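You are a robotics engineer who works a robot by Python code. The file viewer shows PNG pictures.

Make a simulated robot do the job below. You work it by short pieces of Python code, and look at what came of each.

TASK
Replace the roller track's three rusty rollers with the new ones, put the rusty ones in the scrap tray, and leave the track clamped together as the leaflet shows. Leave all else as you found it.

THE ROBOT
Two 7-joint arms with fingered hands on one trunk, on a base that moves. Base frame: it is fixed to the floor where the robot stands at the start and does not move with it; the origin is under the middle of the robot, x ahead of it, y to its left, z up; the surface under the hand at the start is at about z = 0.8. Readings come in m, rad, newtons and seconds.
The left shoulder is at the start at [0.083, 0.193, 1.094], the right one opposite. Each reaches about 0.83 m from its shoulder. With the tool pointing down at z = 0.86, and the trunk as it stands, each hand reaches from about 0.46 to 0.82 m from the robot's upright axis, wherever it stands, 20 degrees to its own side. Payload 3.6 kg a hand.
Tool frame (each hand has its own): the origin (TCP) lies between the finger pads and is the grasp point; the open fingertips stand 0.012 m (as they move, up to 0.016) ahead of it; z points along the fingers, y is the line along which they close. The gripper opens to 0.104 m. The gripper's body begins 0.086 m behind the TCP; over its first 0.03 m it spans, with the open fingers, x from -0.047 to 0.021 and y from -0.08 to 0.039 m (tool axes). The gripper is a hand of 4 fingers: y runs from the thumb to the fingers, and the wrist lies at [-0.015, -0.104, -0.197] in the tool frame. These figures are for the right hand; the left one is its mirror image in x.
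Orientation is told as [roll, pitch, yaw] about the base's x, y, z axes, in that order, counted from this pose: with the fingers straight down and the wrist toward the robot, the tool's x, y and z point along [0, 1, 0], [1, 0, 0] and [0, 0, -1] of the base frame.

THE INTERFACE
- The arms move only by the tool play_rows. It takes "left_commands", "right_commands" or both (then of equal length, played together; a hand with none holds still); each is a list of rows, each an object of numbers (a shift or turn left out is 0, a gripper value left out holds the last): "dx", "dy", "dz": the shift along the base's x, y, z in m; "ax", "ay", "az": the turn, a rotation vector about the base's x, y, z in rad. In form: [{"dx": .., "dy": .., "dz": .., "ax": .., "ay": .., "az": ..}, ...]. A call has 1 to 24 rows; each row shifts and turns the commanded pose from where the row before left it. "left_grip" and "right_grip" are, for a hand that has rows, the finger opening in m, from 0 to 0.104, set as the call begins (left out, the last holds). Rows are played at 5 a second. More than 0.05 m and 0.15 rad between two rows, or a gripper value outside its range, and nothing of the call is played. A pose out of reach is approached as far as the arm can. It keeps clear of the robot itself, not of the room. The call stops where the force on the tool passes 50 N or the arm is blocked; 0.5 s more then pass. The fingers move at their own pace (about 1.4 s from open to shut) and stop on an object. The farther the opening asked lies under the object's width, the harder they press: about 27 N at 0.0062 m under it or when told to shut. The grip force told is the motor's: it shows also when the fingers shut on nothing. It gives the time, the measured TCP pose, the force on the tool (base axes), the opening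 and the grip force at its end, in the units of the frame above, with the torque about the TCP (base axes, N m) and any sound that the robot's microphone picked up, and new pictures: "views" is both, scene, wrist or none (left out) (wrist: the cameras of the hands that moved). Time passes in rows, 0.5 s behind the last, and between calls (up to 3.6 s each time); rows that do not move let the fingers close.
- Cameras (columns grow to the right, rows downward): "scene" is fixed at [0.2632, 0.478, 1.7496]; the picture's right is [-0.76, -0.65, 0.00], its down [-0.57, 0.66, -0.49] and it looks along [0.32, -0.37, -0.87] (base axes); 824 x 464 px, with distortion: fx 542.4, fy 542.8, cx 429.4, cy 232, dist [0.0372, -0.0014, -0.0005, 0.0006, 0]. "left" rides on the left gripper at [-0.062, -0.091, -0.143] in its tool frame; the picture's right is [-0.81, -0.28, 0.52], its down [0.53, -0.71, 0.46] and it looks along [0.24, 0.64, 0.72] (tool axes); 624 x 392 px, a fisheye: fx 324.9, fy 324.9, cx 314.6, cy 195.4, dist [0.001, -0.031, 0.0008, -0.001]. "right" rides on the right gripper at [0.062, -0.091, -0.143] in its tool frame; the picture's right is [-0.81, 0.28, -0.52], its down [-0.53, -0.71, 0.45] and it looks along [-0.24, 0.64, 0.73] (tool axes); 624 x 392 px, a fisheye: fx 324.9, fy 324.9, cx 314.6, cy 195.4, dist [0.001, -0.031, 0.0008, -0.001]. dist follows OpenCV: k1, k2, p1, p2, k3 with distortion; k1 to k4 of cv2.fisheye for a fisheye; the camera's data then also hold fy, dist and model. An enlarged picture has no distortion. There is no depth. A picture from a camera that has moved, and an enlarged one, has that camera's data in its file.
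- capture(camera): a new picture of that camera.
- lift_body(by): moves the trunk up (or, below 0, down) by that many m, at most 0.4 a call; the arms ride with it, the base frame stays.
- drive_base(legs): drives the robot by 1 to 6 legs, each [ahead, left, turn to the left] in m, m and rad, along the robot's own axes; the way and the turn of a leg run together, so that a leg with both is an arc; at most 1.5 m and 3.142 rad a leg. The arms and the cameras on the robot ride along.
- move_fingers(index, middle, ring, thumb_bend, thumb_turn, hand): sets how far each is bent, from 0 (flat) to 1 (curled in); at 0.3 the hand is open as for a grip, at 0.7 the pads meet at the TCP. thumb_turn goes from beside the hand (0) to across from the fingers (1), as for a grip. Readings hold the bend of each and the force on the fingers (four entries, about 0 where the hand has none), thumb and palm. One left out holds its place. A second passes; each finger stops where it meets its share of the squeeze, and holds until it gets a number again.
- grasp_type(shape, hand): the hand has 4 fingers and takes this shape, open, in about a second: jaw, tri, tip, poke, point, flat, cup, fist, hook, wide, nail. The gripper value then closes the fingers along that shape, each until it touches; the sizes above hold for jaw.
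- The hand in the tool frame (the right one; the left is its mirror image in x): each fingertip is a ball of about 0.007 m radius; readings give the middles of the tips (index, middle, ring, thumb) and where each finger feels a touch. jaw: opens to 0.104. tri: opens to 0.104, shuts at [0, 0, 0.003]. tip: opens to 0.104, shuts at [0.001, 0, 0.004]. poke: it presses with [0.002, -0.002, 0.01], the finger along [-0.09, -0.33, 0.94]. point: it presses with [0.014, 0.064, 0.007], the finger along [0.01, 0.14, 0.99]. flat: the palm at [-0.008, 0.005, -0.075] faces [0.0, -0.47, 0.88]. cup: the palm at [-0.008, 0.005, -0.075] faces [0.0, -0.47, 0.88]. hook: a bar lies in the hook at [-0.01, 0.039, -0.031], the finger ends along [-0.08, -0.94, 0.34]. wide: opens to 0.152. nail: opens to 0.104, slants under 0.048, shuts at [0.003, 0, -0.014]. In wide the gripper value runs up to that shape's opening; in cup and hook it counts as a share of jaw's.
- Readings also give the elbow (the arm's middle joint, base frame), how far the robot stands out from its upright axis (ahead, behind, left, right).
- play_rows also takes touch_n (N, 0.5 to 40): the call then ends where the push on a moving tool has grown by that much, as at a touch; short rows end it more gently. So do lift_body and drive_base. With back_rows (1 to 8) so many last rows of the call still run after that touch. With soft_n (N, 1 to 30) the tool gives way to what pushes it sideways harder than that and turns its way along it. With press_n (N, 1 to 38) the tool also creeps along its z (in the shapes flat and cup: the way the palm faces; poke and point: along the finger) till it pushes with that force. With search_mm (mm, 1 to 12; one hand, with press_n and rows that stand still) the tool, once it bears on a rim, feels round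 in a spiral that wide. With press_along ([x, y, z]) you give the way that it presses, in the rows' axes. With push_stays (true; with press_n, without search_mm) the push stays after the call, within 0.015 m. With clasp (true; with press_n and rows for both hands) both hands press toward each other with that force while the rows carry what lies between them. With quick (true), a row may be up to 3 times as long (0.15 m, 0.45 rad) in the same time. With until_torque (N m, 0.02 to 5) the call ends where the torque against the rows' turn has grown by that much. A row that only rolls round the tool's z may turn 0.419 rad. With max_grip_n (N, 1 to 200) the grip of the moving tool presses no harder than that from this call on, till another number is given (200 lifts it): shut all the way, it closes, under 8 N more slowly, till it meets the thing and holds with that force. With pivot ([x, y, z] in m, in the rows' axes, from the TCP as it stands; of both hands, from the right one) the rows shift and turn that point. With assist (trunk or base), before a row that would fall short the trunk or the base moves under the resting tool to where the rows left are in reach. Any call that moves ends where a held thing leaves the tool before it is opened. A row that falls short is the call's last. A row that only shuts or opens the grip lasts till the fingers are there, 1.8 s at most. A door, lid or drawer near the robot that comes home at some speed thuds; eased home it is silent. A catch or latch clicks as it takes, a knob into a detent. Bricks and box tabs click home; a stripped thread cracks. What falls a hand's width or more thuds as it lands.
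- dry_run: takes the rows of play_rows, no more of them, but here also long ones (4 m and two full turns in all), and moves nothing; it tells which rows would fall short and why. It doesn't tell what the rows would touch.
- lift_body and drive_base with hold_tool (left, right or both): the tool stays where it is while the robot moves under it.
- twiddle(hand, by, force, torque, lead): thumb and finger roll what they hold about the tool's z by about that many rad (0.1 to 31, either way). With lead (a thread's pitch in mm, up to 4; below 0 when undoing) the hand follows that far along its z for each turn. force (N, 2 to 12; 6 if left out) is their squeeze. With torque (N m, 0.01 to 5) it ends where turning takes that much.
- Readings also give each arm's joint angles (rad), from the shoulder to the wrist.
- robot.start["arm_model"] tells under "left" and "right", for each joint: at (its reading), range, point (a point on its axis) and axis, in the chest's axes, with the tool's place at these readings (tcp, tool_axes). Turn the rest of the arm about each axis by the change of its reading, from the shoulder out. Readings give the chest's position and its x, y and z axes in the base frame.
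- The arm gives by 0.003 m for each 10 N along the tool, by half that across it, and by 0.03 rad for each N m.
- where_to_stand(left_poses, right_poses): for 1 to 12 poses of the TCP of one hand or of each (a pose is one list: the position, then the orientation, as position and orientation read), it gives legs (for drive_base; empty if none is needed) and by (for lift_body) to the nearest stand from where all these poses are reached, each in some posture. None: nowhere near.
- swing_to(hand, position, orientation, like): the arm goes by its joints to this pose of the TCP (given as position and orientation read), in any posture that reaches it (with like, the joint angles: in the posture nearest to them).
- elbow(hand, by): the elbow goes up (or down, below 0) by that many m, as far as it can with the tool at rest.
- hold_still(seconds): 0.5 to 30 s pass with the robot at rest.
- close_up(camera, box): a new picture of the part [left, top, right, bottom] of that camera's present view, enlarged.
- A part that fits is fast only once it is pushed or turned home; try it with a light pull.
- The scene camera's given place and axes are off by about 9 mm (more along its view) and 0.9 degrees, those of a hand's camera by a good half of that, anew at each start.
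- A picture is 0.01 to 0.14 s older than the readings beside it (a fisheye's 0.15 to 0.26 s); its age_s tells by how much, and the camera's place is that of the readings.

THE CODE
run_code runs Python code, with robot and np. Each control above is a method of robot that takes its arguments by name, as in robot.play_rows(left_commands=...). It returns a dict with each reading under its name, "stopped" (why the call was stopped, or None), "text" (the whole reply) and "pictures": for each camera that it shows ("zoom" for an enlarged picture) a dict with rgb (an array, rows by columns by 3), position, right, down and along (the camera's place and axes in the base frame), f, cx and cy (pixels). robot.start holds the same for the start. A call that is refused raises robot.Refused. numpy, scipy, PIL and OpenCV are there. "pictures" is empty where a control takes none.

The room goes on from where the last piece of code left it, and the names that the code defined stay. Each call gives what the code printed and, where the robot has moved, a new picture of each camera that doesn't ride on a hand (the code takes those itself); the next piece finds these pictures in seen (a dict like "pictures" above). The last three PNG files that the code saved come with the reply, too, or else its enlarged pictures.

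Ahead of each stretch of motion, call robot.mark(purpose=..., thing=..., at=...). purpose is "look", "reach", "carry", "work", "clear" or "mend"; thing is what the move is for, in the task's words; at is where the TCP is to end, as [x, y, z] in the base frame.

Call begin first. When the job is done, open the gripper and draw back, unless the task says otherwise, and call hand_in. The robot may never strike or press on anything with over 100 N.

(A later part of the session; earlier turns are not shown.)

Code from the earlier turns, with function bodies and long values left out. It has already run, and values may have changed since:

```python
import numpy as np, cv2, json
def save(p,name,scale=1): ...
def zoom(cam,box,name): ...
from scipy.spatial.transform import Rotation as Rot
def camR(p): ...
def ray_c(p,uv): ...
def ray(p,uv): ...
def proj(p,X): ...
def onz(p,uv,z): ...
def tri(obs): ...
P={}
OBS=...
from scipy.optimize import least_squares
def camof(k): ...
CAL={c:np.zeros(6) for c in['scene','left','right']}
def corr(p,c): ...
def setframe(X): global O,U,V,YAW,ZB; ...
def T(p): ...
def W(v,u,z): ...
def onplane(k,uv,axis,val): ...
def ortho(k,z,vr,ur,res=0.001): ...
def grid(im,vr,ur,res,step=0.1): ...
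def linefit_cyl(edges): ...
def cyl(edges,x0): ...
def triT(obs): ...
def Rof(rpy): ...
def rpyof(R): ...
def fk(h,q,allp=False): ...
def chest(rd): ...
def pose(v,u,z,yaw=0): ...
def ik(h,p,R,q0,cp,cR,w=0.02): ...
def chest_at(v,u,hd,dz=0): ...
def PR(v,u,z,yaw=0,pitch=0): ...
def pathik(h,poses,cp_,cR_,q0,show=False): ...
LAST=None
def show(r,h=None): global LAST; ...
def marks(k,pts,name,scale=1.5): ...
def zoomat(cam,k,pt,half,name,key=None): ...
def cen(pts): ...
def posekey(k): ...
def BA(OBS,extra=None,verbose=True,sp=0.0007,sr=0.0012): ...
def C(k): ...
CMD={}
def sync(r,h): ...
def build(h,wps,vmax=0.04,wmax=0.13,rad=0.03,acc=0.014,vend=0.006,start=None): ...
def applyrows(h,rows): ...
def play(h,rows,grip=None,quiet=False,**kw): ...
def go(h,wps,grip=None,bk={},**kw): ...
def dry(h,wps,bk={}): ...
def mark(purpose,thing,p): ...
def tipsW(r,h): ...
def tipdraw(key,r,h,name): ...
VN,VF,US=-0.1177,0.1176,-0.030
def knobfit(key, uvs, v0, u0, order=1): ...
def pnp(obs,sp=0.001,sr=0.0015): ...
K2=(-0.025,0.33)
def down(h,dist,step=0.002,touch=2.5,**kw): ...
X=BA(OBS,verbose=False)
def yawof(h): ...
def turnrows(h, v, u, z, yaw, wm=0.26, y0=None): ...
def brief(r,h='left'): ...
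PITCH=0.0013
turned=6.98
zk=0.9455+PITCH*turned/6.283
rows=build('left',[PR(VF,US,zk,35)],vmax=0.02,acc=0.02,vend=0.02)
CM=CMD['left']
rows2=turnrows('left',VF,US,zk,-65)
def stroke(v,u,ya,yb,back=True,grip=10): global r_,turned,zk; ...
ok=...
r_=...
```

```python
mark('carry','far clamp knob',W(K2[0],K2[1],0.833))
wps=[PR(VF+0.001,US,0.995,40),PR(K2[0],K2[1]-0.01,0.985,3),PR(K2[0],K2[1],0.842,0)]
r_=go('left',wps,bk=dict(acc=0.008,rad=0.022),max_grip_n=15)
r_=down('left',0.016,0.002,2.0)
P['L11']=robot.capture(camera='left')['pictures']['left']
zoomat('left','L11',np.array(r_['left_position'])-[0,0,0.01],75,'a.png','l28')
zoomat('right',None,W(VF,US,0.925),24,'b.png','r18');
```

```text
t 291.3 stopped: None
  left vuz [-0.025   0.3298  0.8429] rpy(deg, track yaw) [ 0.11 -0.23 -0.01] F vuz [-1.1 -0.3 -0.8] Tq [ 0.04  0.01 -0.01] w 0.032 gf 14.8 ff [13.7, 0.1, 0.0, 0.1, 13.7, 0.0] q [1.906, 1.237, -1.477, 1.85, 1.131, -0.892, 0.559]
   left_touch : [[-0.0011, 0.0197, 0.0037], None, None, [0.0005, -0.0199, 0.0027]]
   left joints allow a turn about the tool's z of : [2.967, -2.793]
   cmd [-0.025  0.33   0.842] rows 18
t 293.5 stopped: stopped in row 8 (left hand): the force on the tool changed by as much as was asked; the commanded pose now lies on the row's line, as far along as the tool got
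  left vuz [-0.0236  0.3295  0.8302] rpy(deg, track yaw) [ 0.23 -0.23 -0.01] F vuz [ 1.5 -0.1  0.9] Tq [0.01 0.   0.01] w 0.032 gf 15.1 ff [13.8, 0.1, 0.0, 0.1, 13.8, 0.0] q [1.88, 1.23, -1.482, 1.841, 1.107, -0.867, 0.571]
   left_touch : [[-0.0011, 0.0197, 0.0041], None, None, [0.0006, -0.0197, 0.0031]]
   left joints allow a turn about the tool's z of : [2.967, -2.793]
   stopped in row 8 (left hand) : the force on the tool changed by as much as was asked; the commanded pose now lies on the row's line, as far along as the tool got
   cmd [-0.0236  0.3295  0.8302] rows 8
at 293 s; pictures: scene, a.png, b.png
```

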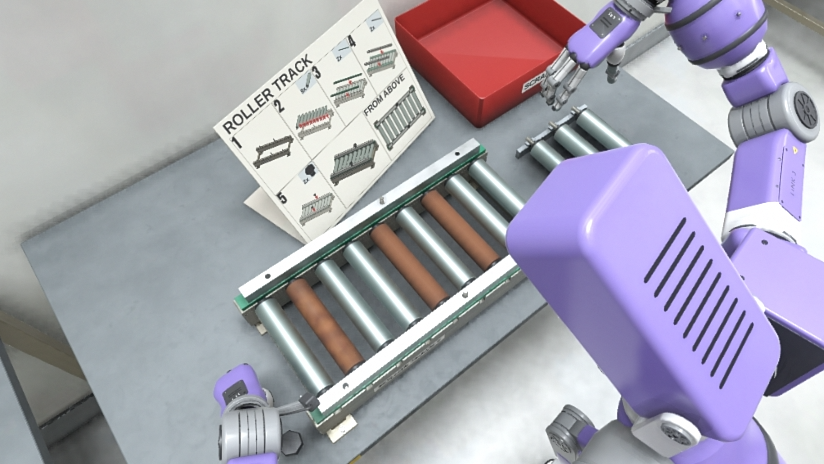

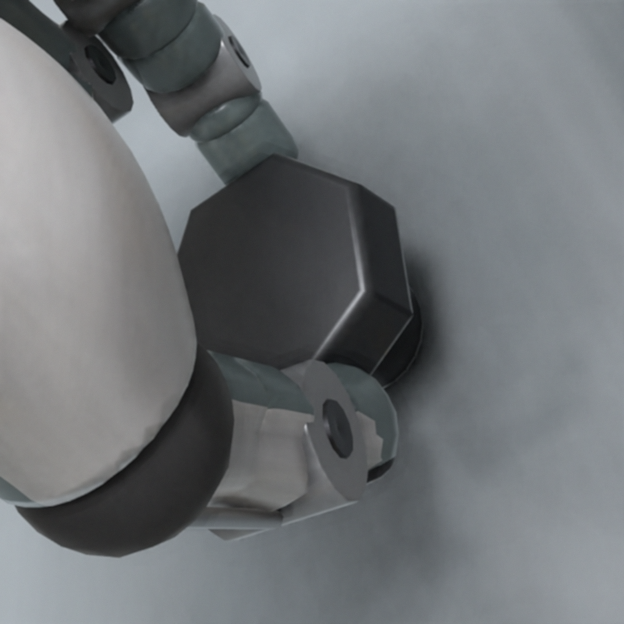

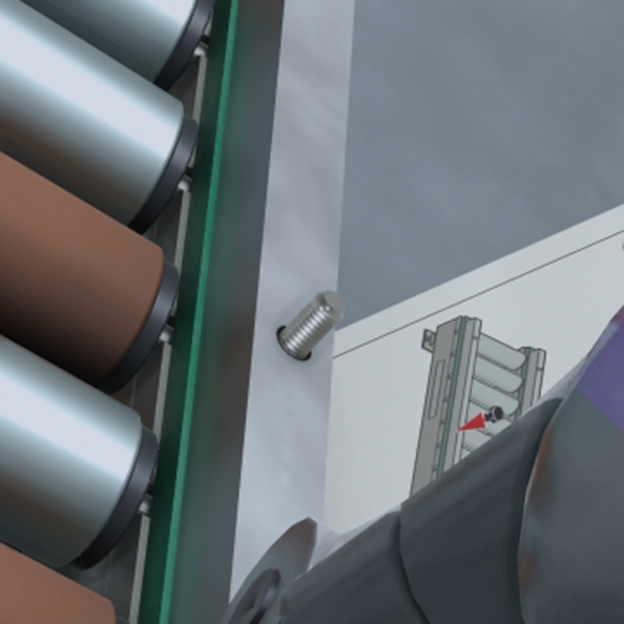

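```python
mark('clear','far clamp knob',W(K2[0],K2[1],0.9))
r_=play('left',[{}],grip=0.056,quiet=True)
r_=go('left',[PR(K2[0],K2[1],0.955,0),PR(-0.07,0.2,0.975,0)],bk=dict(acc=0.012,rad=0.04,vend=0.02),quiet=True)
mark('reach','near clamp bar',W(VN,0,0.9125))
g=robot.grasp_type(shape='tri',hand='left'); print(g['left_fingertips'],g['left_bend'])
r_=go('left',[PR(VN,0,0.975,0),PR(VN,0,0.9125,0)],grip=0.042,bk=dict(acc=0.012,rad=0.03),views='wrist',max_grip_n=200)
print(r_['left_fingertips'])
P['L12']=r_['pictures']['left']
zoomat('left','L12',W(VN,0,0.915),70,'a.png','l29'); tipdraw('l29',r_,'left','a.png')
zoomat('right',None,W(VN,0,0.915),30,'b.png','r19'); tipdraw('r19',r_,'left','b.png')
zoomat('scene','S1',W(-0.07,0.33,0.83),40,'c.png','s13');
```

```text
[[-0.0093, 0.0579, 0.0036], [0.0093, 0.0526, 0.0049], [0.0249, -0.0072, -0.0562], [0.0002, -0.0596, 0.0014]] [0.31, 0.34, 0.95, 0.35, 0.98]
t 300.7 stopped: None
  left vuz [-0.1195  0.0011  0.9123] rpy(deg, track yaw) [-0.23  0.06 -0.01] F vuz [-0.5 -0.8  0.2] Tq [0.01 0.03 0.  ] w 0.04 gf 0.0 ff [0.0, 0.0, 0.0, 0.1, 0.1, 0.0] q [2.14, 0.485, -1.518, 2.384, 0.963, -1.684, 1.665]
   left joints allow a turn about the tool's z of : [4.363, -1.396]
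   cmd [-0.1177 -0.      0.9125] rows 10
[[-0.0084, 0.0275, 0.0044], [0.0087, 0.0282, 0.0033], [0.0245, -0.0064, -0.0543], [-0.0001, -0.0285, 0.0033]]
337 143 | 241 193 | -111 321 | 398 520 | 436 463 | 463 419 | 423 29 | 187 280 |
at 301 s; pictures: scene, a.png, b.png, c.png
```

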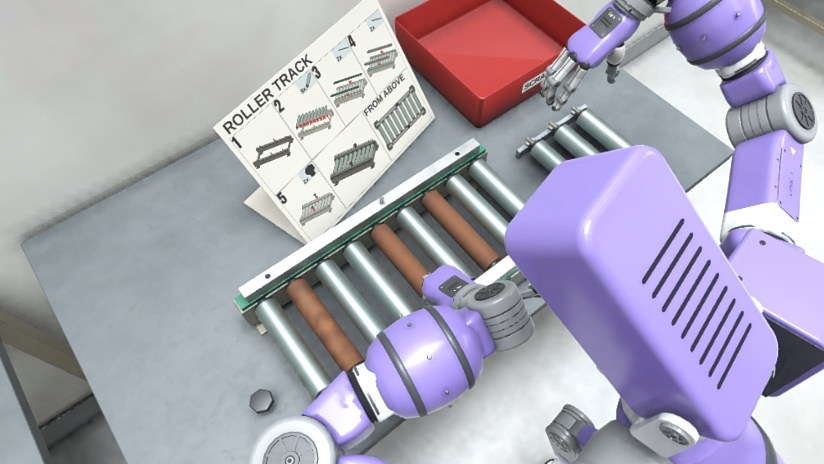

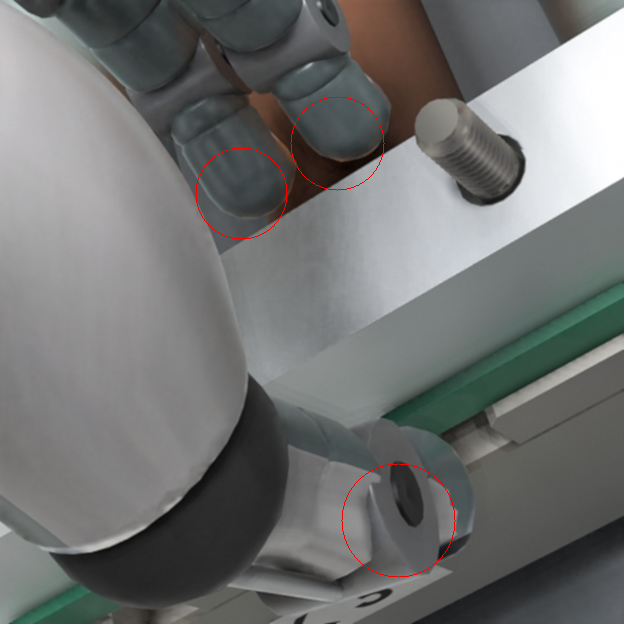

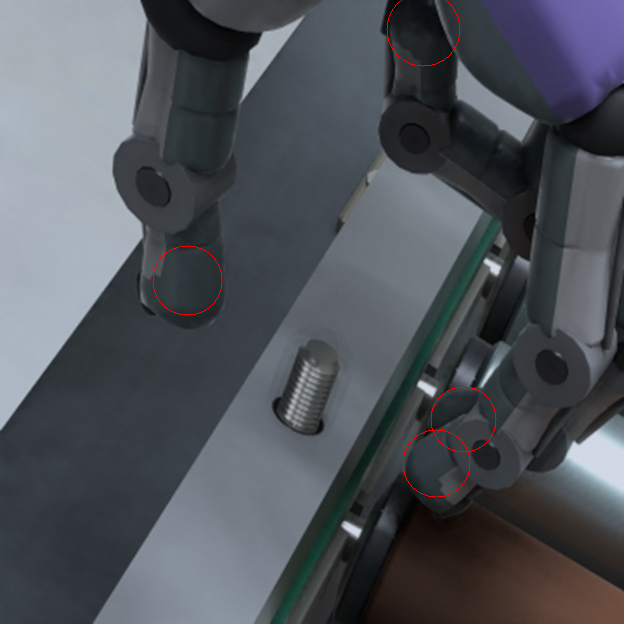

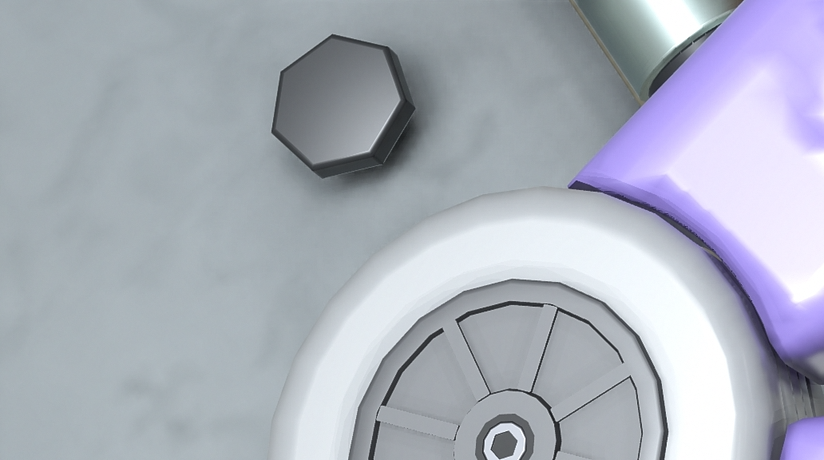

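```python
r_=play('left',[{}],grip=0.0); print(r_['left_fingertips'],r_.get('left_touch'))
mark('carry','near clamp bar',W(0.09,0.46,0.823))
r_=play('left',[{'dz':0.003}]+[{'dz':0.005}]*10,touch_n=22,views='wrist'); print(r_['left_fingertips'],r_.get('left_touch'))
P['L13']=r_['pictures']['left']; marks('L13',[],'a.png')
P['R4']=robot.capture(camera='right')['pictures']['right']
zoomat('right','R4',W(VN,-0.15,0.93),110,'b.png','r20');
```

```text
t 302.4 stopped: None
  left vuz [-0.118   0.0004  0.9128] rpy(deg, track yaw) [-0.34 -0.06  0.28] F vuz [1.6 0.5 0.2] Tq [-0.05 -0.03  0.17] w 0.0119 gf 26.9 ff [17.9, 10.5, 0.0, 0.0, 27.0, 0.0] q [2.138, 0.485, -1.518, 2.384, 0.962, -1.686, 1.669]
   left_mean force : [1.0, 0.07, 0.15]
   left_touch : [[-0.0119, 0.0106, 0.0046], [0.0086, 0.0111, 0.0026], None, [-0.0013, -0.0108, 0.0032]]
   right_mean force : [-0.15, 0.16, 0.08]
   left joints allow a turn about the tool's z of : [4.363, -1.396]
   cmd [-0.1177 -0.      0.9125] rows 1
[[-0.0125, 0.0144, 0.0045], [0.0096, 0.0151, 0.0031], [0.0249, -0.0066, -0.0604], [-0.0015, -0.0158, 0.0026]] [[-0.0119, 0.0106, 0.0046], [0.0086, 0.0111, 0.0026], None, [-0.0013, -0.0108, 0.0032]]
t 305.0 stopped: stopped in row 11 (left hand): the held thing left the tool; the commanded pose is now the measured one
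  left vuz [-0.118   0.0004  0.9559] rpy(deg, track yaw) [-0.23  0.    0.1 ] F vuz [-0.2  0.6 -0.6] Tq [-0.    0.01  0.01] w 0.0 gf 9.0 ff [0.1, 0.0, 0.0, 0.0, 0.0, 0.0] q [2.234, 0.482, -1.419, 2.363, 1.117, -1.714, 1.637]
   left joints allow a turn about the tool's z of : [4.363, -1.92]
   stopped in row 11 (left hand) : the held thing left the tool; the commanded pose is now the measured one
   cmd [-0.118   0.0004  0.9559] rows 11
[[-0.0091, 0.0071, 0.0044], [0.0092, 0.0071, 0.0044], [0.0252, -0.0077, -0.056], [0.0003, -0.0074, 0.0037]] None
at 305 s; pictures: scene, a.png, b.png
```

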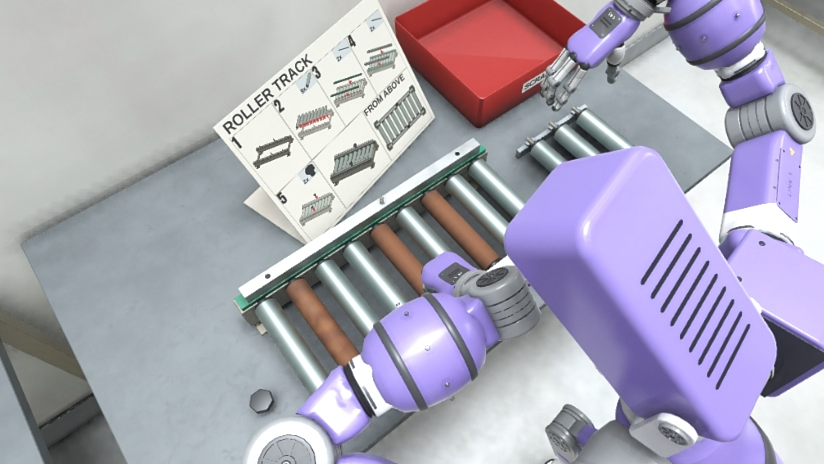

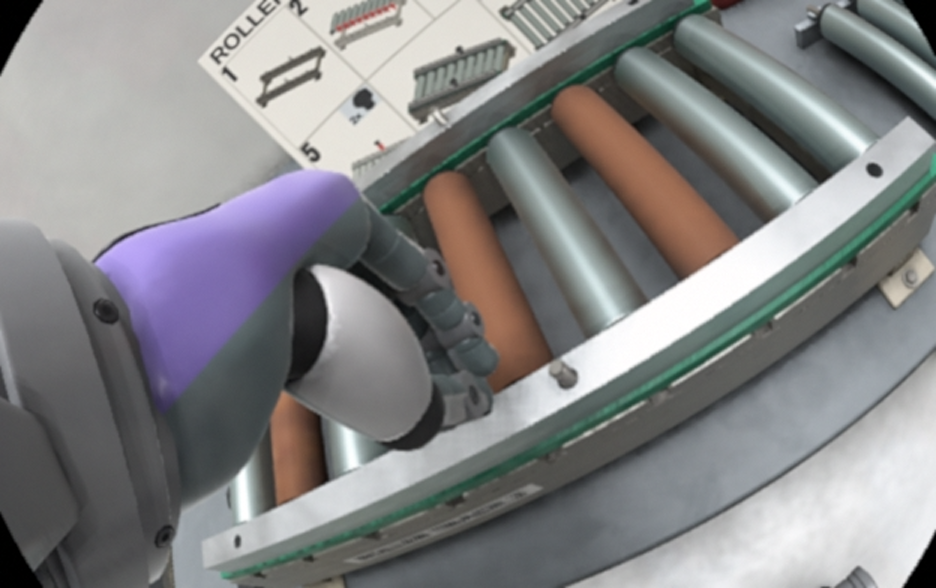

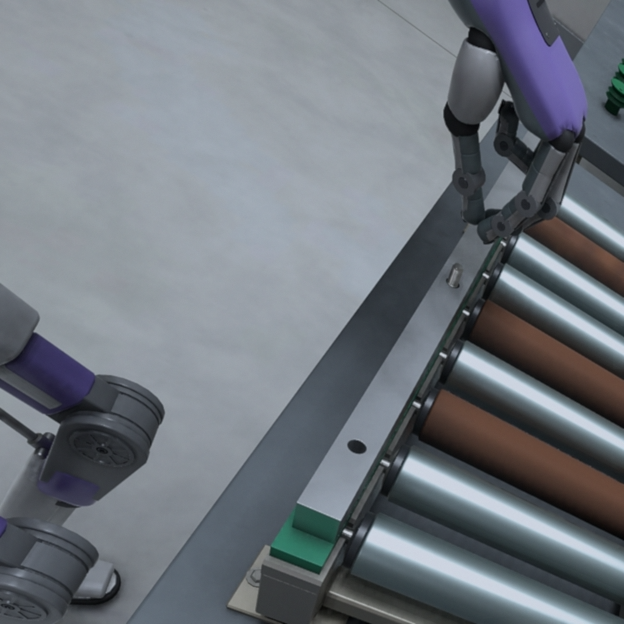

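```python
print([l for l in r_['text'].split('\n') if not l.startswith(('left_','right_'))])
zoomat('scene','S1',W(VN,0.22,0.91),35,'a.png','s14')
zoomat('left','L13',W(VN,-0.02,0.92),70,'b.png','l30')
print(onplane('s2',(472,121),'z',ZB), proj(C('s14'),X['hNL']))
```

```text
['clock: 305.0', "left joints allow a turn about the tool's z of: [4.363, -1.92]", 'trunk travel left (down, up): [-0.327, 0.209]', 'robot x, y, heading: [0.0479, 0.2109, -0.001]', 'stands out: [0.511, 0.279, 0.376, 0.593]', 'chest position: [0.1151, 0.2152, 1.1073]', 'chest axes: [[0.8398, -0.0011, -0.5429], [0.0013, 1.0, 0.0], [0.5429, -0.0007, 0.8398]]', 'stopped in row 11 (left hand): the held thing left the tool; the commanded pose is now the measured one']
[-0.1178  0.2095  0.9166] [[447.0857 197.4945]]
at 305 s; pictures: a.png, b.png
```

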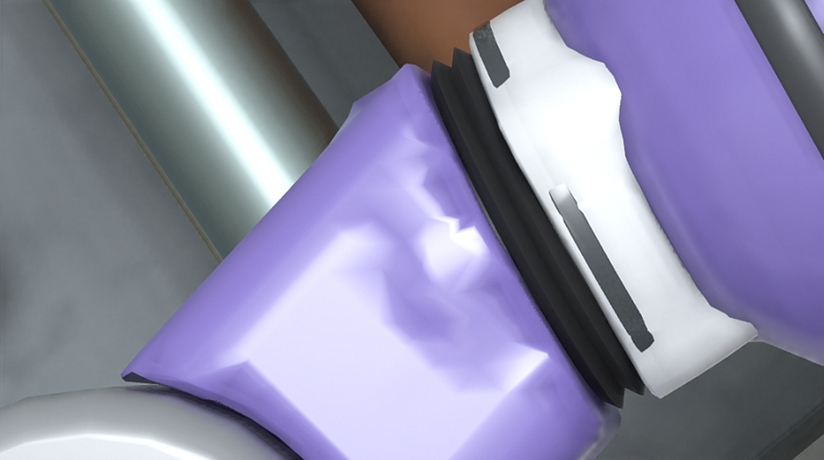

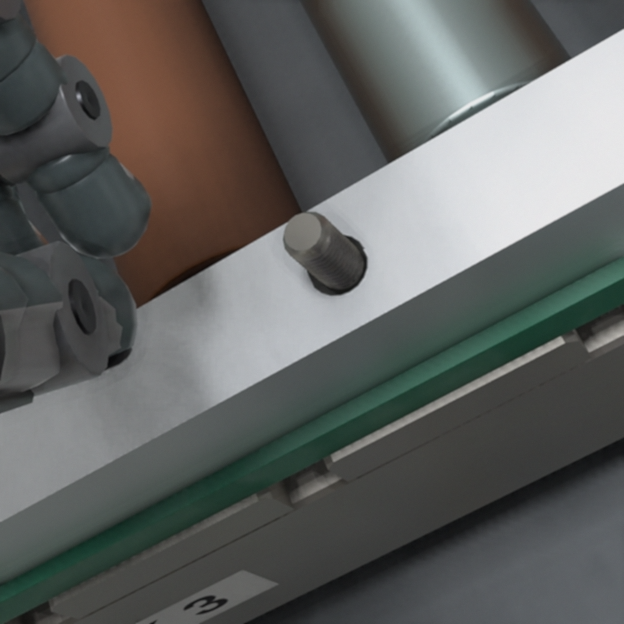

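```python
mark('mend','near clamp bar',W(VN,0,0.9085))
r_=go('left',[PR(VN,0,0.945,0),PR(VN,0,0.9085,0)],grip=0.036,bk=dict(vmax=0.012,acc=0.004,vend=0.004))
r_=play('left',[{}],grip=0.0); print(r_['left_fingertips'],r_.get('left_touch'))
for i in range(3):
    r_=play('left',[{'dz':0.0015},{'dz':0.0015},{},{}],quiet=True); brief(r_); print('    ',r_['left_mean force'],r_['left_wrist_torque'],r_['left_finger forces'],r_.get('left_touch'))
    if r_['stopped']: break
zoomat('right','R4',W(VN,-0.24,0.905),36,'a.png','r21')
P['L14']=robot.capture(camera='left')['pictures']['left']
zoomat('left','L14',W(VN,-0.01,0.91),70,'b.png','l31')
zoomat('left','L14',W(VN,0.225,0.91),22,'c.png','l32');
```

```text
t 306.6 stopped: None
  left vuz [-0.1179  0.0006  0.9089] rpy(deg, track yaw) [-0.23  0.    0.1 ] F vuz [-0.3 -0.2 -0.2] Tq [-0.02 -0.    0.  ] w 0.0359 gf 0.0 ff [0.0, 0.0, 0.0, 0.0, 0.0, 0.0] q [2.135, 0.485, -1.518, 2.384, 0.958, -1.684, 1.663]
   left joints allow a turn about the tool's z of : [4.363, -1.396]
   cmd [-0.1177  0.      0.9085] rows 6
t 307.9 stopped: None
  left vuz [-0.1177  0.0004  0.9091] rpy(deg, track yaw) [-0.23  0.    0.1 ] F vuz [ 0.4  0.6 -0.9] Tq [ 0.02 -0.03 -0.04] w 0.0183 gf 26.8 ff [5.2, 7.0, 0.0, 0.0, 12.3, 0.1] q [2.136, 0.485, -1.518, 2.382, 0.958, -1.684, 1.663]
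   left_mean force : [0.52, -0.03, 0.32]
   left_touch : [[-0.0083, 0.0113, 0.0041], [0.0084, 0.0112, 0.0034], None, [-0.0005, -0.0105, 0.0029]]
   right_mean force : [-0.03, -0.01, 0.21]
   left joints allow a turn about the tool's z of : [4.363, -1.396]
   cmd [-0.1177  0.      0.9085] rows 1
[[-0.0085, 0.016, 0.0036], [0.008, 0.0159, 0.003], [0.0252, -0.0066, -0.0569], [0.0002, -0.0161, 0.0037]] [[-0.0083, 0.0113, 0.0041], [0.0084, 0.0112, 0.0034], None, [-0.0005, -0.0105, 0.0029]]
t 309.0 [-0.1162  0.0012  0.9109] [-0.2  0.   0.1] F [-0.2  1.3 -3.9] Tz 0.04 w 0.0152 gf 26.3  
     [-0.2, 0.22, -3.79] [0.02, -0.02, 0.04] [11.4, 13.1, 0.0, 0.0, 24.6, 0.0] [[-0.0097, 0.0119, 0.0047], [0.0073, 0.0117, 0.0034], None, [-0.001, -0.0104, 0.0038]]
t 309.9 [-0.117   0.001   0.9141] [-0.2  0.   0.1] F [ 0.4  0.9 -3.1] Tz 0.08 w 0.0151 gf 27.3  
     [-0.15, 0.05, -4.18] [0.01, -0.01, 0.08] [11.4, 13.1, 0.1, 0.0, 24.5, 0.1] [[-0.0086, 0.0122, 0.0036], [0.0067, 0.0125, 0.0043], None, [-0.0009, -0.0102, 0.0032]]
t 310.9 [-0.1181 -0.0001  0.9176] [-0.3  0.   0.1] F [-0.1  1.2 -3.8] Tz 0.0 w 0.0151 gf 26.9  
     [-0.14, 0.13, -4.34] [0.0, -0.01, 0.0] [11.4, 13.3, 0.0, 0.1, 24.4, 0.0] [[-0.0087, 0.0117, 0.0042], [0.0071, 0.0117, 0.0038], None, [-0.0004, -0.0099, 0.0031]]
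at 311 s; pictures: scene, a.png, b.png, c.png
```

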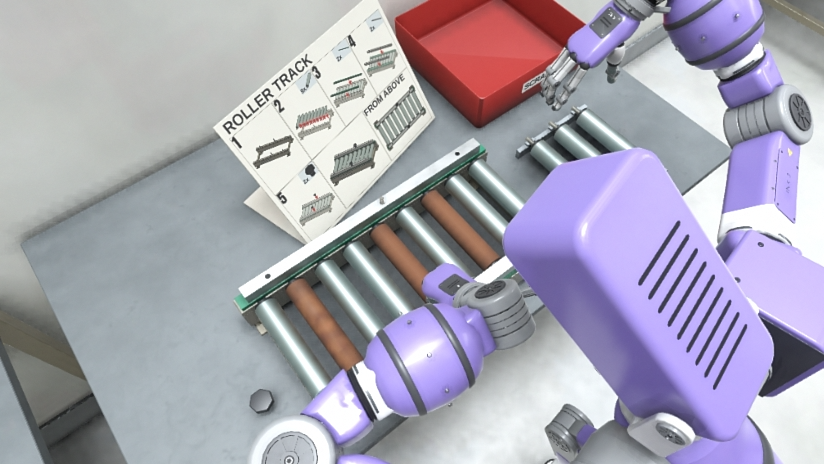

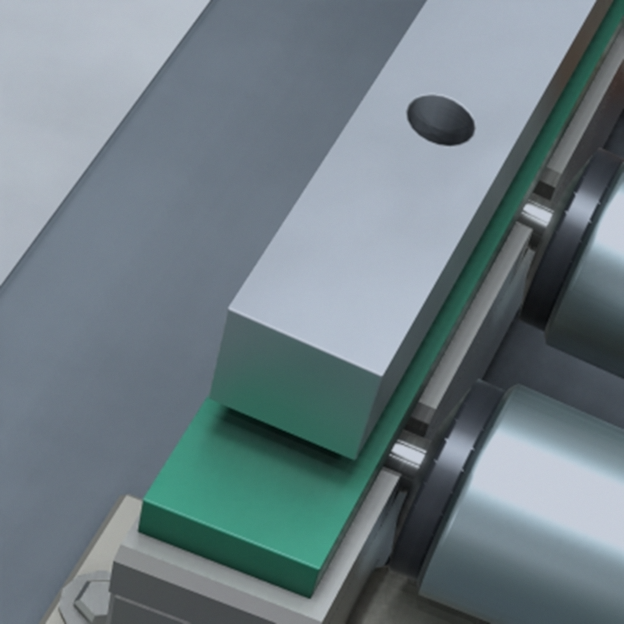

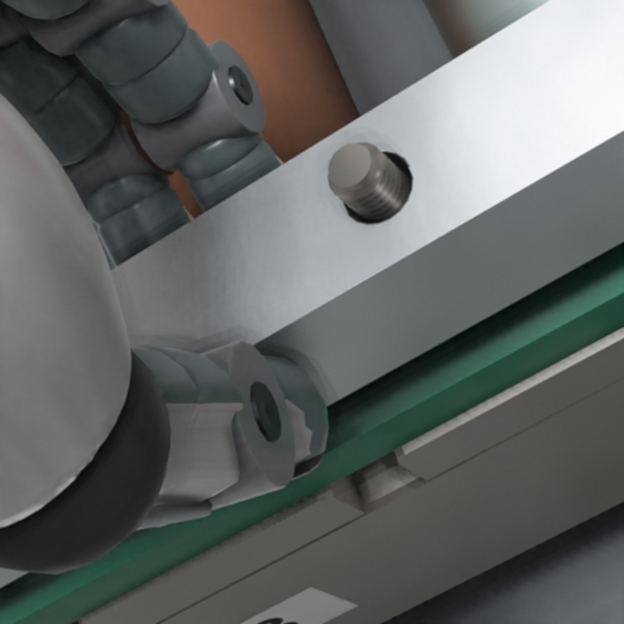

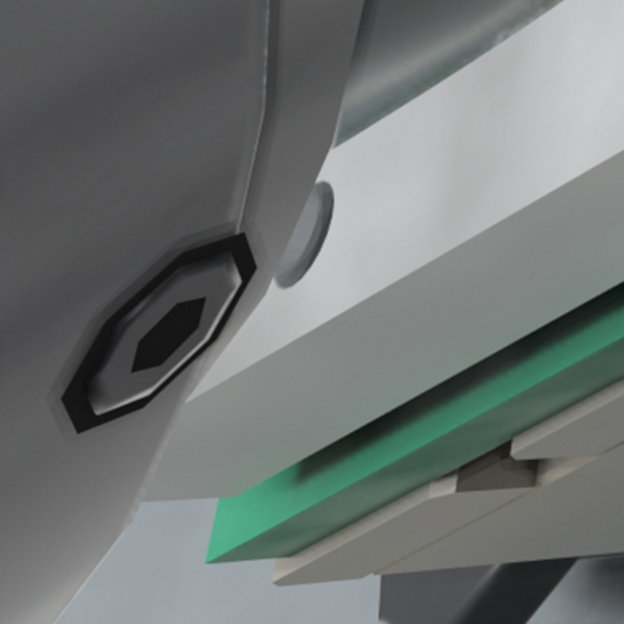

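```python
mark('carry','near clamp bar',W(0.09,0.46,0.82))
for i in range(3):
    r_=play('left',[{'dz':0.003}]*4,quiet=True,touch_n=4); brief(r_); print('    ',r_['left_wrist_torque'],r_['left_finger forces'],r_.get('left_touch'))
    if r_['stopped']: break
zoomat('right','R4',W(VN,-0.22,0.925),50,'a.png','r21')
P['L14']=robot.capture(camera='left')['pictures']['left']
zoomat('left','L14',np.array(r_['left_position']),80,'b.png','l31')
zoomat('left','L14',W(VN,0.225,0.92),36,'c.png','l32');
```

```text
t 312.1 [-0.1187 -0.0002  0.9299] [-0.2  0.   0.1] F [-0.2  0.7 -4.1] Tz 0.01 w 0.0151 gf 27.3  
     [0.01, 0.02, 0.01] [11.8, 12.4, 0.0, 0.0, 24.6, 0.0] [[-0.0087, 0.0121, 0.0031], [0.0095, 0.011, 0.0038], None, [-0.0022, -0.01, 0.0028]]
t 313.3 [-0.1181 -0.0004  0.9412] [-0.3  0.   0.1] F [-0.5  0.  -4.8] Tz 0.03 w 0.0151 gf 26.9  
     [0.04, 0.0, 0.03] [11.5, 12.4, 0.0, 0.0, 24.2, 0.1] [[-0.0093, 0.0116, 0.0039], [0.0091, 0.0107, 0.0038], None, [-0.0006, -0.0101, 0.0021]]
t 314.5 [-0.119   0.0011  0.9547] [-0.2  0.   0.1] F [-0.4 -0.4 -4. ] Tz 0.0 w 0.0151 gf 27.3  
     [0.03, -0.02, 0.0] [11.4, 12.8, 0.0, 0.1, 24.2, 0.1] [[-0.0093, 0.0118, 0.004], [0.0082, 0.0112, 0.0039], None, [-0.001, -0.0101, 0.0022]]
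at 315 s; pictures: scene, a.png, b.png, c.png
```

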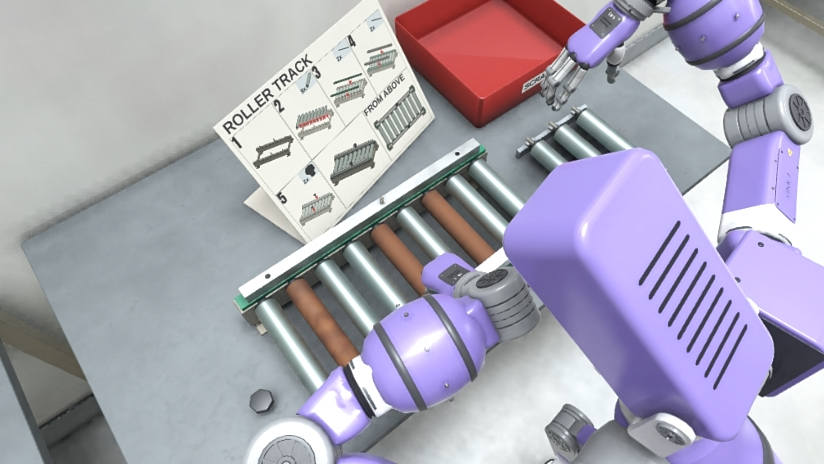

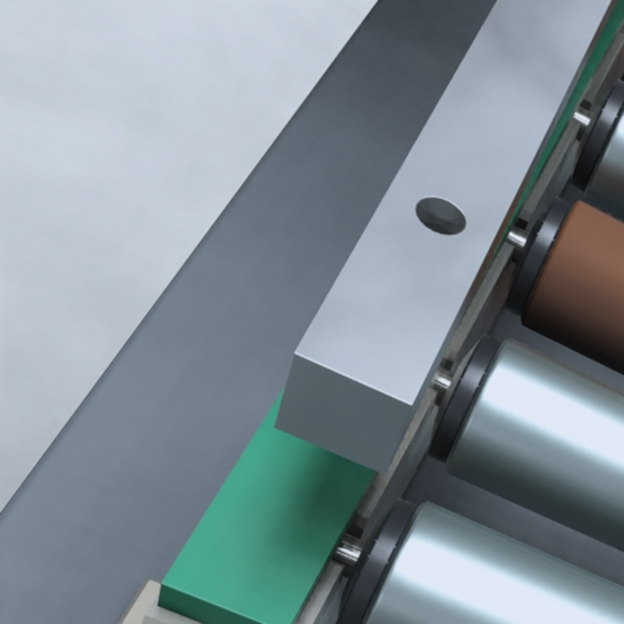

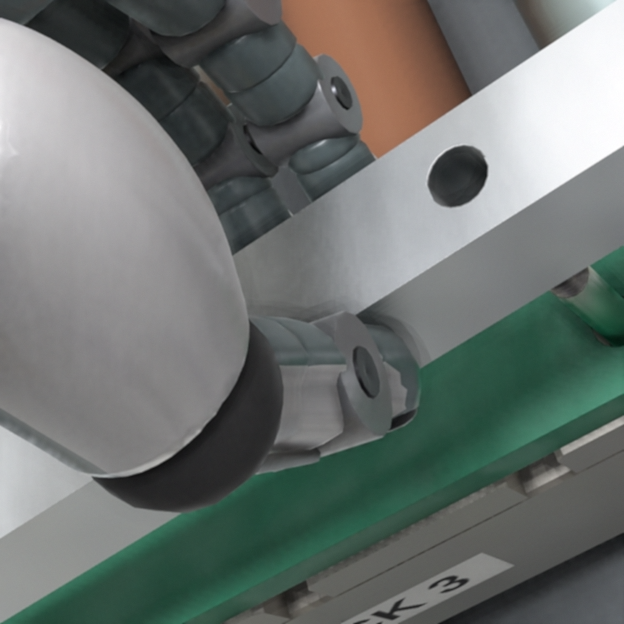

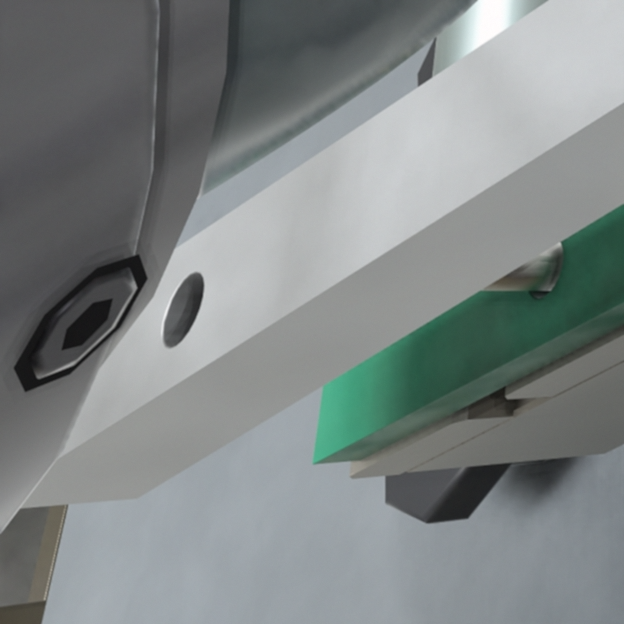

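```python
BAR={'hL':(0,0.2095,0),'hR':(0,-0.2095,0),'hS':(0,-0.030,0),'Lp':(0.0109,0.2591,0),'Lm':(-0.0109,0.2591,0),'Rp':(0.0109,-0.2591,0),'Rm':(-0.0109,-0.2591,0)}
for k in['Lp','Lm','Rp','Rm']: BAR[k+'b']=(BAR[k][0],BAR[k][1],-0.0239)
STR={'hL':(0,0.2095,0),'hR':(0,-0.2095,0),'hS':(0,-0.030,0),'Lp':(0.013,0.2741,0),'Lm':(-0.013,0.2741,0),'Rp':(0.013,-0.2741,0),'Rm':(-0.013,-0.2741,0)}
for k in['Lp','Lm','Rp','Rm']: STR[k+'b']=(STR[k][0],STR[k][1],-0.0097)
def TF(): return np.array([V,U,[0,0,1.]]).T
def fitpart(model,obs,x0,flat=False,sroll=0.05):
    # x = v,u,z of the top centre, rotvec in track axes
    rs=[(ray(C(k),uv),np.array(model[n] if isinstance(n,str) else n)) for k,uv,n in obs]
    def pt(x,m): return O+TF()@(x[:3]+Rot.from_euler('xyz',x[3:]).apply(m))
    def res(x):
        out=[np.cross(pt(x,m)-o,d)/0.0003 for (o,d),m in rs]
        return np.r_[np.ravel(out),x[4]/(1e-4 if flat else sroll),x[3]/(1e-4 if flat else 1),(x[2]-x0[2])/(flat if flat else 1)]
    s=least_squares(res,np.array(x0,float),x_scale=0.001); x=s.x
    e=np.linalg.norm(s.fun[:-3].reshape(-1,3),axis=1)*0.3
    print('pose vuz',x[:3],'tilt,roll,yaw deg',np.round(np.degrees(x[3:]),2),'res mm',np.round(e,2))
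    for n in['hL','hS','hR']:
        if n in model: print('   ',n,T(pt(x,model[n])))
    return x
x=fitpart(BAR,[('r21',(441,215),'hR'),('r21',(295,353),'Rm'),('r21',(411,405),'Rp'),('r21',(276,428),'Rmb'),('l31',(458,176),'hS'),('l32',(183,309),'hL'),('l32',(138,497),'Lmb')],[VN,0,0.961,0,0,0])
def armpts(h,q,cp_,cR_):
    tp,tR,pts,_=fk(h,q,True); return np.array([T(cp_+cR_@p) for p in pts[[1,3,5]]])
cpn,cRn=chest(r_); q=r_['left_joint angles']
for ps in [(VN,0,0.985,0),(-0.03,0.2,0.985,22),(0.05,0.36,0.97,55),(0.095,0.46,0.92,90),(0.095,0.46,0.82,90)]:
    q,e,m=ik('left',*PR(*ps),q,cpn,cRn); print(ps,round(e,4),round(m,2),armpts('left',q,cpn,cRn)[1],np.round(q,2))
```

```text
pose vuz [-0.1184  0.0009  0.9594] tilt,roll,yaw deg [-0.63  0.19  2.01] res mm [0.26 0.06 0.29 0.07 0.06 0.07 0.06]
    hL [-0.1257  0.2102  0.9571]
    hS [-0.1173 -0.0291  0.9598]
    hR [-0.111  -0.2085  0.9618]
(-0.1177, 0, 0.985, 0) 0.0 0.18 [-0.2226  0.3044  1.1767] [ 2.44  0.49 -1.48  2.33  1.27 -1.62  1.65]
(-0.03, 0.2, 0.985, 22) 0.0 0.4 [-0.3069  0.3983  1.1241] [ 2.28  0.92 -1.42  2.09  1.13 -1.61  1.32]
(0.05, 0.36, 0.97, 55) 0.0 0.38 [-0.2875  0.3862  1.1147] [ 2.23  0.85 -1.46  1.5   0.97 -1.63  1.35]
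(0.095, 0.46, 0.92, 90) 0.0 0.42 [-0.2013  0.2925  1.0912] [ 2.12  0.44 -1.27  0.52  0.66 -1.59  1.4 ]
(0.095, 0.46, 0.82, 90) 0.0 0.38 [-0.1976  0.2767  1.0393] [ 1.93  0.37 -1.09  0.42  0.49 -1.43  1.44]
at 315 s; pictures: none, as the robot has not moved
```

```python
B1=(0.10,0.46); B2=(0.10,0.39)
wps=[PR(VN,0,0.985,0),PR(-0.03,0.2,0.985,22),PR(0.05,0.36,0.97,55),PR(B1[0],B1[1],0.91,88),PR(B1[0],B1[1],0.832,88)]
bk=dict(vmax=0.03,wmax=0.09,acc=0.004,rad=0.05,vend=0.003)
rows=build('left',wps,**bk); print(len(rows))
print(robot.dry_run(left_commands=build('left',wps,vmax=0.05,wmax=0.15,acc=0.05,vend=0.05))['text'])
bk=dict(vmax=0.036,wmax=0.11,acc=0.006,rad=0.05,vend=0.004); print(len(build('left',wps,**bk)))
```

```text
30
every row is in reach
left fingertips at the last pose, as now bent (base frame): [[0.767, 0.634, 0.829], [0.749, 0.638, 0.829], [0.729, 0.622, 0.898], [0.752, 0.606, 0.83]]
25
at 315 s; pictures: scene
```

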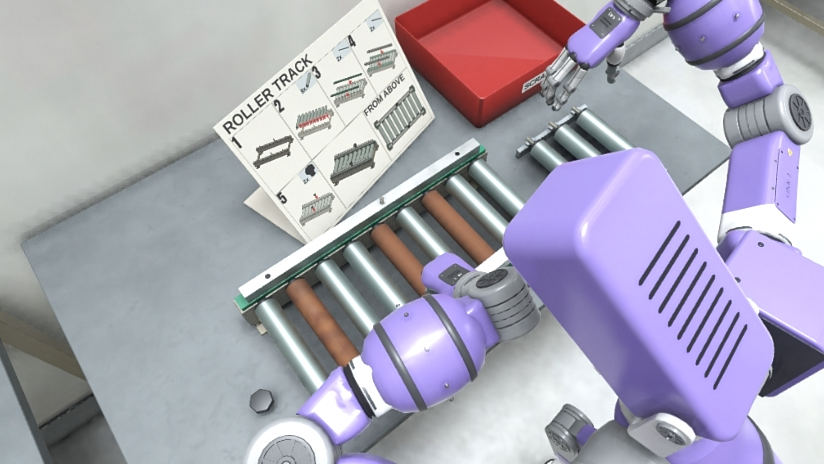

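```python
BK=dict(vmax=0.039,wmax=0.115,acc=0.006,rad=0.05,vend=0.004); print(len(build('left',wps,**BK)))
r_=go('left',wps,bk=BK,views='wrist'); print(r_.get('left_touch'))
P['L15']=r_['pictures']['left']; marks('L15',[],'a.png')
```

```text
24
t 319.7 stopped: None
  left vuz [0.1    0.4595 0.8326] rpy(deg, track yaw) [ 0.11 -0.29 87.71] F vuz [-0.5  0.5 -3.5] Tq [ 0.01 -0.03  0.  ] w 0.0151 gf 27.0 ff [11.6, 12.1, 0.0, 0.0, 23.8, 0.0] q [2.019, 0.386, -1.492, 0.401, 0.846, -1.367, 1.459]
   left_touch : [[-0.0086, 0.0114, 0.0036], [0.011, 0.011, 0.0038], None, [0.0013, -0.0106, 0.0028]]
   left joints allow a turn about the tool's z of : [1.571, 0.0]
   cmd [0.1   0.46  0.832] rows 24
[[-0.0086, 0.0114, 0.0036], [0.011, 0.011, 0.0038], None, [0.0013, -0.0106, 0.0028]]
at 320 s; pictures: scene, a.png
```

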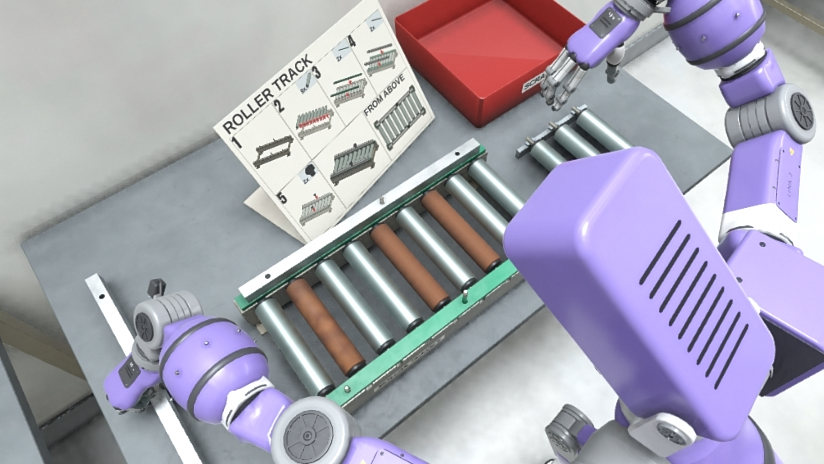

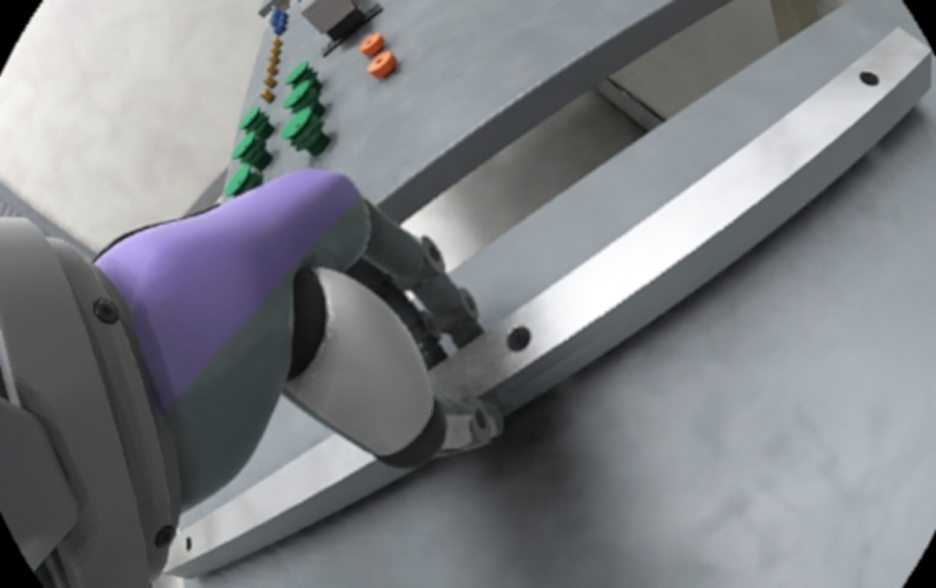

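```python
r_=down('left',0.02,0.002,5.0)
if r_['stopped'] and 'changed' in r_['stopped']:
    pB1=T(CMD['left'][0])
    mark('clear','near clamp bar',W(pB1[0],pB1[1],0.9))
    r_=play('left',[{}],grip=0.038,quiet=True); brief(r_)
    mark('reach','far clamp bar',W(VF,0,0.9085))
    wps=[PR(pB1[0],pB1[1],0.90,88),PR(0.1,0.33,0.975,55),PR(VF,0,0.985,0),PR(VF,0,0.9085,0)]
    r_=go('left',wps,bk=dict(vmax=0.045,wmax=0.145,acc=0.012,rad=0.045,vend=0.004),views='wrist')
    P['L16']=r_['pictures']['left']; P['S2']=robot.capture(camera='scene')['pictures']['scene']
    zoomat('left','L16',W(VF,0,0.915),70,'a.png','l33')
    zoomat('scene','S2',W(0.33,0.46,0.826),30,'b.png','s15')
    zoomat('scene','S2',W(VN,0.235,0.9),32,'c.png','s16')
```

```text
t 322.3 stopped: stopped in row 10 (left hand): the force on the tool changed by as much as was asked; the commanded pose now lies on the row's line, as far along as the tool got
  left vuz [0.0998 0.4598 0.8185] rpy(deg, track yaw) [ 0.11 -0.4  87.65] F vuz [ 0.5 -0.  -2.2] Tq [-0.03  0.05 -0.02] w 0.0151 gf 26.6 ff [11.0, 13.5, 0.1, 0.0, 24.8, 0.0] q [1.983, 0.344, -1.422, 0.316, 0.785, -1.325, 1.433]
   left_touch : [[-0.0077, 0.0112, 0.0026], [0.0099, 0.0107, 0.0039], None, [0.0011, -0.0108, 0.0033]]
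   left joints allow a turn about the tool's z of : [1.571, 0.0]
   stopped in row 10 (left hand) : the force on the tool changed by as much as was asked; the commanded pose now lies on the row's line, as far along as the tool got
   cmd [0.0998 0.4598 0.8185] rows 10
t 323.6 [0.0997 0.4599 0.8184] [-0.1 -0.3 87.7] F [0.7 0.3 0.3] Tz -0.04 w 0.0388 gf 0.1  
t 327.7 stopped: None
  left vuz [0.118  0.0003 0.907 ] rpy(deg, track yaw) [-0.11  0.11  0.62] F vuz [-0.8 -0.1 -1.2] Tq [-0.01  0.01  0.01] w 0.0395 gf 0.1 ff [0.0, 0.1, 0.0, 0.1, 0.1, 0.0] q [2.044, 0.22, -1.405, 1.372, 0.92, -1.323, 0.995]
   left joints allow a turn about the tool's z of : [1.396, -1.222]
   cmd [0.1176 0.     0.9085] rows 18
at 328 s; pictures: scene, a.png, b.png, c.png
```

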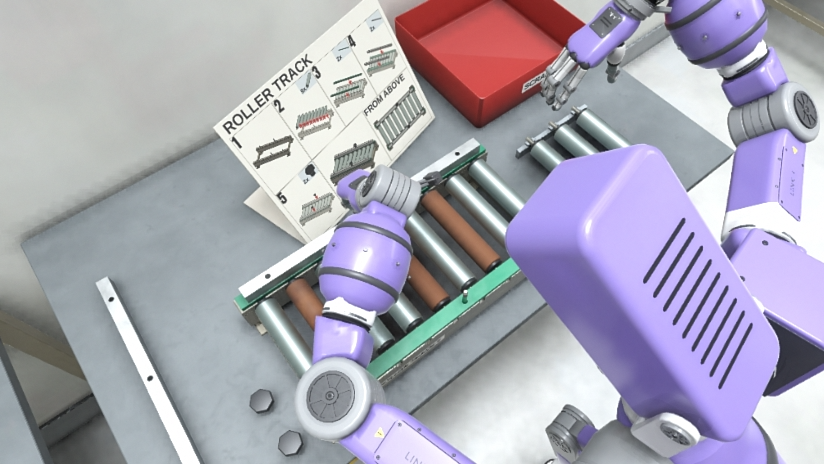

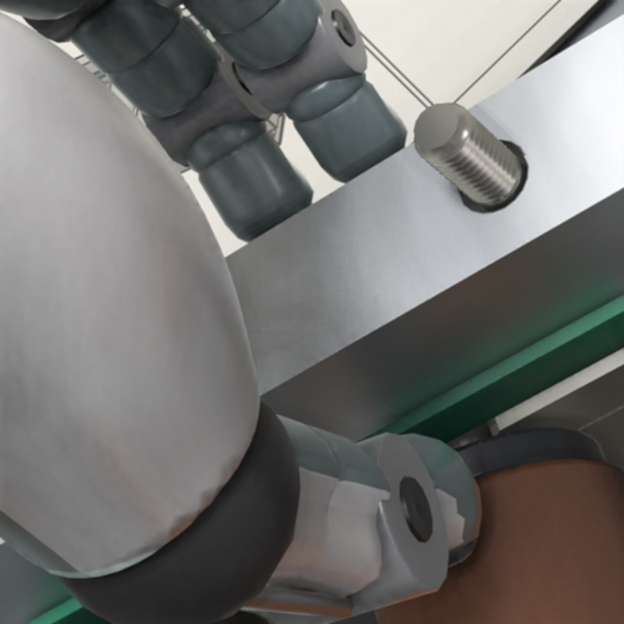

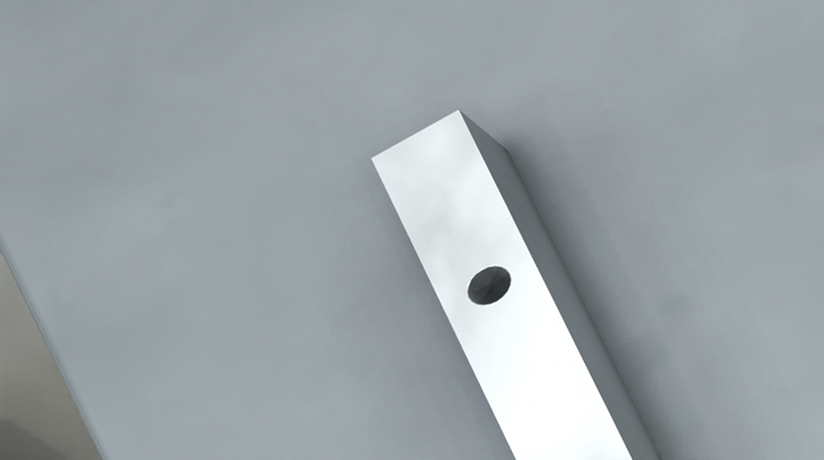

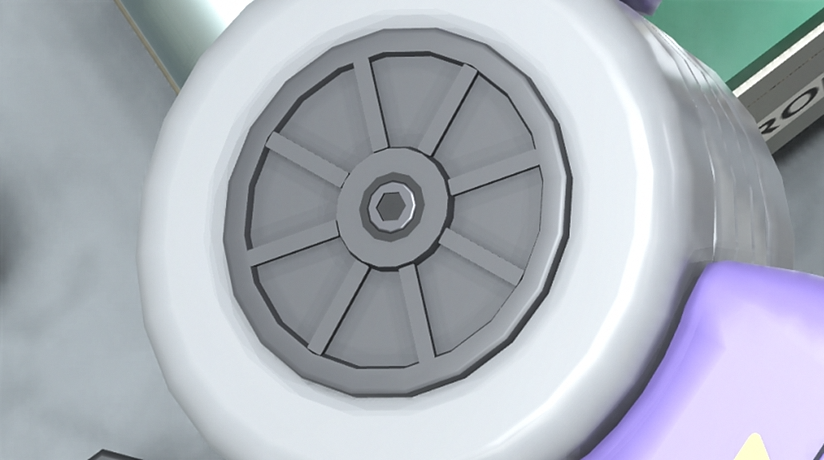

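```python
def play(h,rows,grip=None,quiet=False,**kw):
    for i in range(0,len(rows),24):
        a={h+'_commands':rows[i:i+24]}
        if grip is not None and i==0: a[h+'_grip']=grip
        r=robot.play_rows(**a,**kw)
        if r['stopped'] and "row's line" in r['stopped'] and not any(x.get(k,0) for x in rows for k in('ax','ay','az')):
            d=np.sum([[x.get('dx',0),x.get('dy',0),x.get('dz',0)] for x in rows[i:i+24]],axis=0); d/=np.linalg.norm(d)
            p,R=CMD[h]; CMD[h]=(p+d*((np.array(r[h+'_position'])-p)@d),R); break
        if r['stopped'] or 'press_n' in kw or 'soft_n' in kw: sync(r,h); break
        applyrows(h,rows[i:i+24])
    if not quiet:
        show(r,h); print('   cmd',T(CMD[h][0]),'rows',len(rows))
    return r
def show(r,h=None):
    global LAST; LAST=r
    for hh in ([h] if h else ['left','right']):
        o=r[hh+'_orientation']; f=np.array(r.get(hh+'_mean force',r[hh+'_force'])); tq=np.array(r[hh+'_wrist_torque'])
        print('t',r['clock'],hh,T(r[hh+'_position']),'rpy',np.round(np.degrees([o[0],o[1],o[2]-YAW]),2),'F',np.round([f@V,f@U,f[2]],1),'Tq',np.round([tq@V,tq@U,tq[2]],2),'w',r[hh+'_gripper_width'],'ff',r[hh+'_finger forces'][:5],'touch',r.get(hh+'_touch'))
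    if r['stopped']: print('   STOP:',r['stopped'][:110])
    for k in r:
        if k not in robot.start and not any(s in k for s in('mean force','touch','joints allow','stopped in')): print('  ',k,':',r[k])
zoomat('scene','S2',W(0.13,0.46,0.826),30,'a.png','s17')
r_=play('left',[{'az':-0.008},{}],grip=0.0); CMD['left']=PR(VF,0,0.9085,0)
mark('carry','far clamp bar',W(B2[0],B2[1],0.82))
r_=play('left',[{'dz':0.002}]*3+[{},{}])
```

```text
t 328.5 left [0.1192 0.0003 0.9079] rpy [-0.06  0.17 -0.18] F [ 0.9  0.5 -0.1] Tq [ 0.   -0.01  0.  ] w 0.019 ff [0.5, 1.4, 0.0, 0.0, 0.1] touch [[-0.0086, 0.0118, 0.0039], [0.0092, 0.0114, 0.005], None, None]
   cmd [0.1176 0.     0.9085] rows 2
t 329.6 left [0.1178 0.0004 0.913 ] rpy [-0.06  0.29 -0.18] F [ 0.3  0.2 -4.3] Tq [0.   0.   0.01] w 0.0139 ff [12.7, 12.2, 0.0, 0.0, 24.9] touch [[-0.0091, 0.0118, 0.0032], [0.0091, 0.0121, 0.004], None, [0.0003, -0.0104, 0.0028]]
   cmd [ 0.1176 -0.      0.9145] rows 5
at 330 s; pictures: scene, a.png
```

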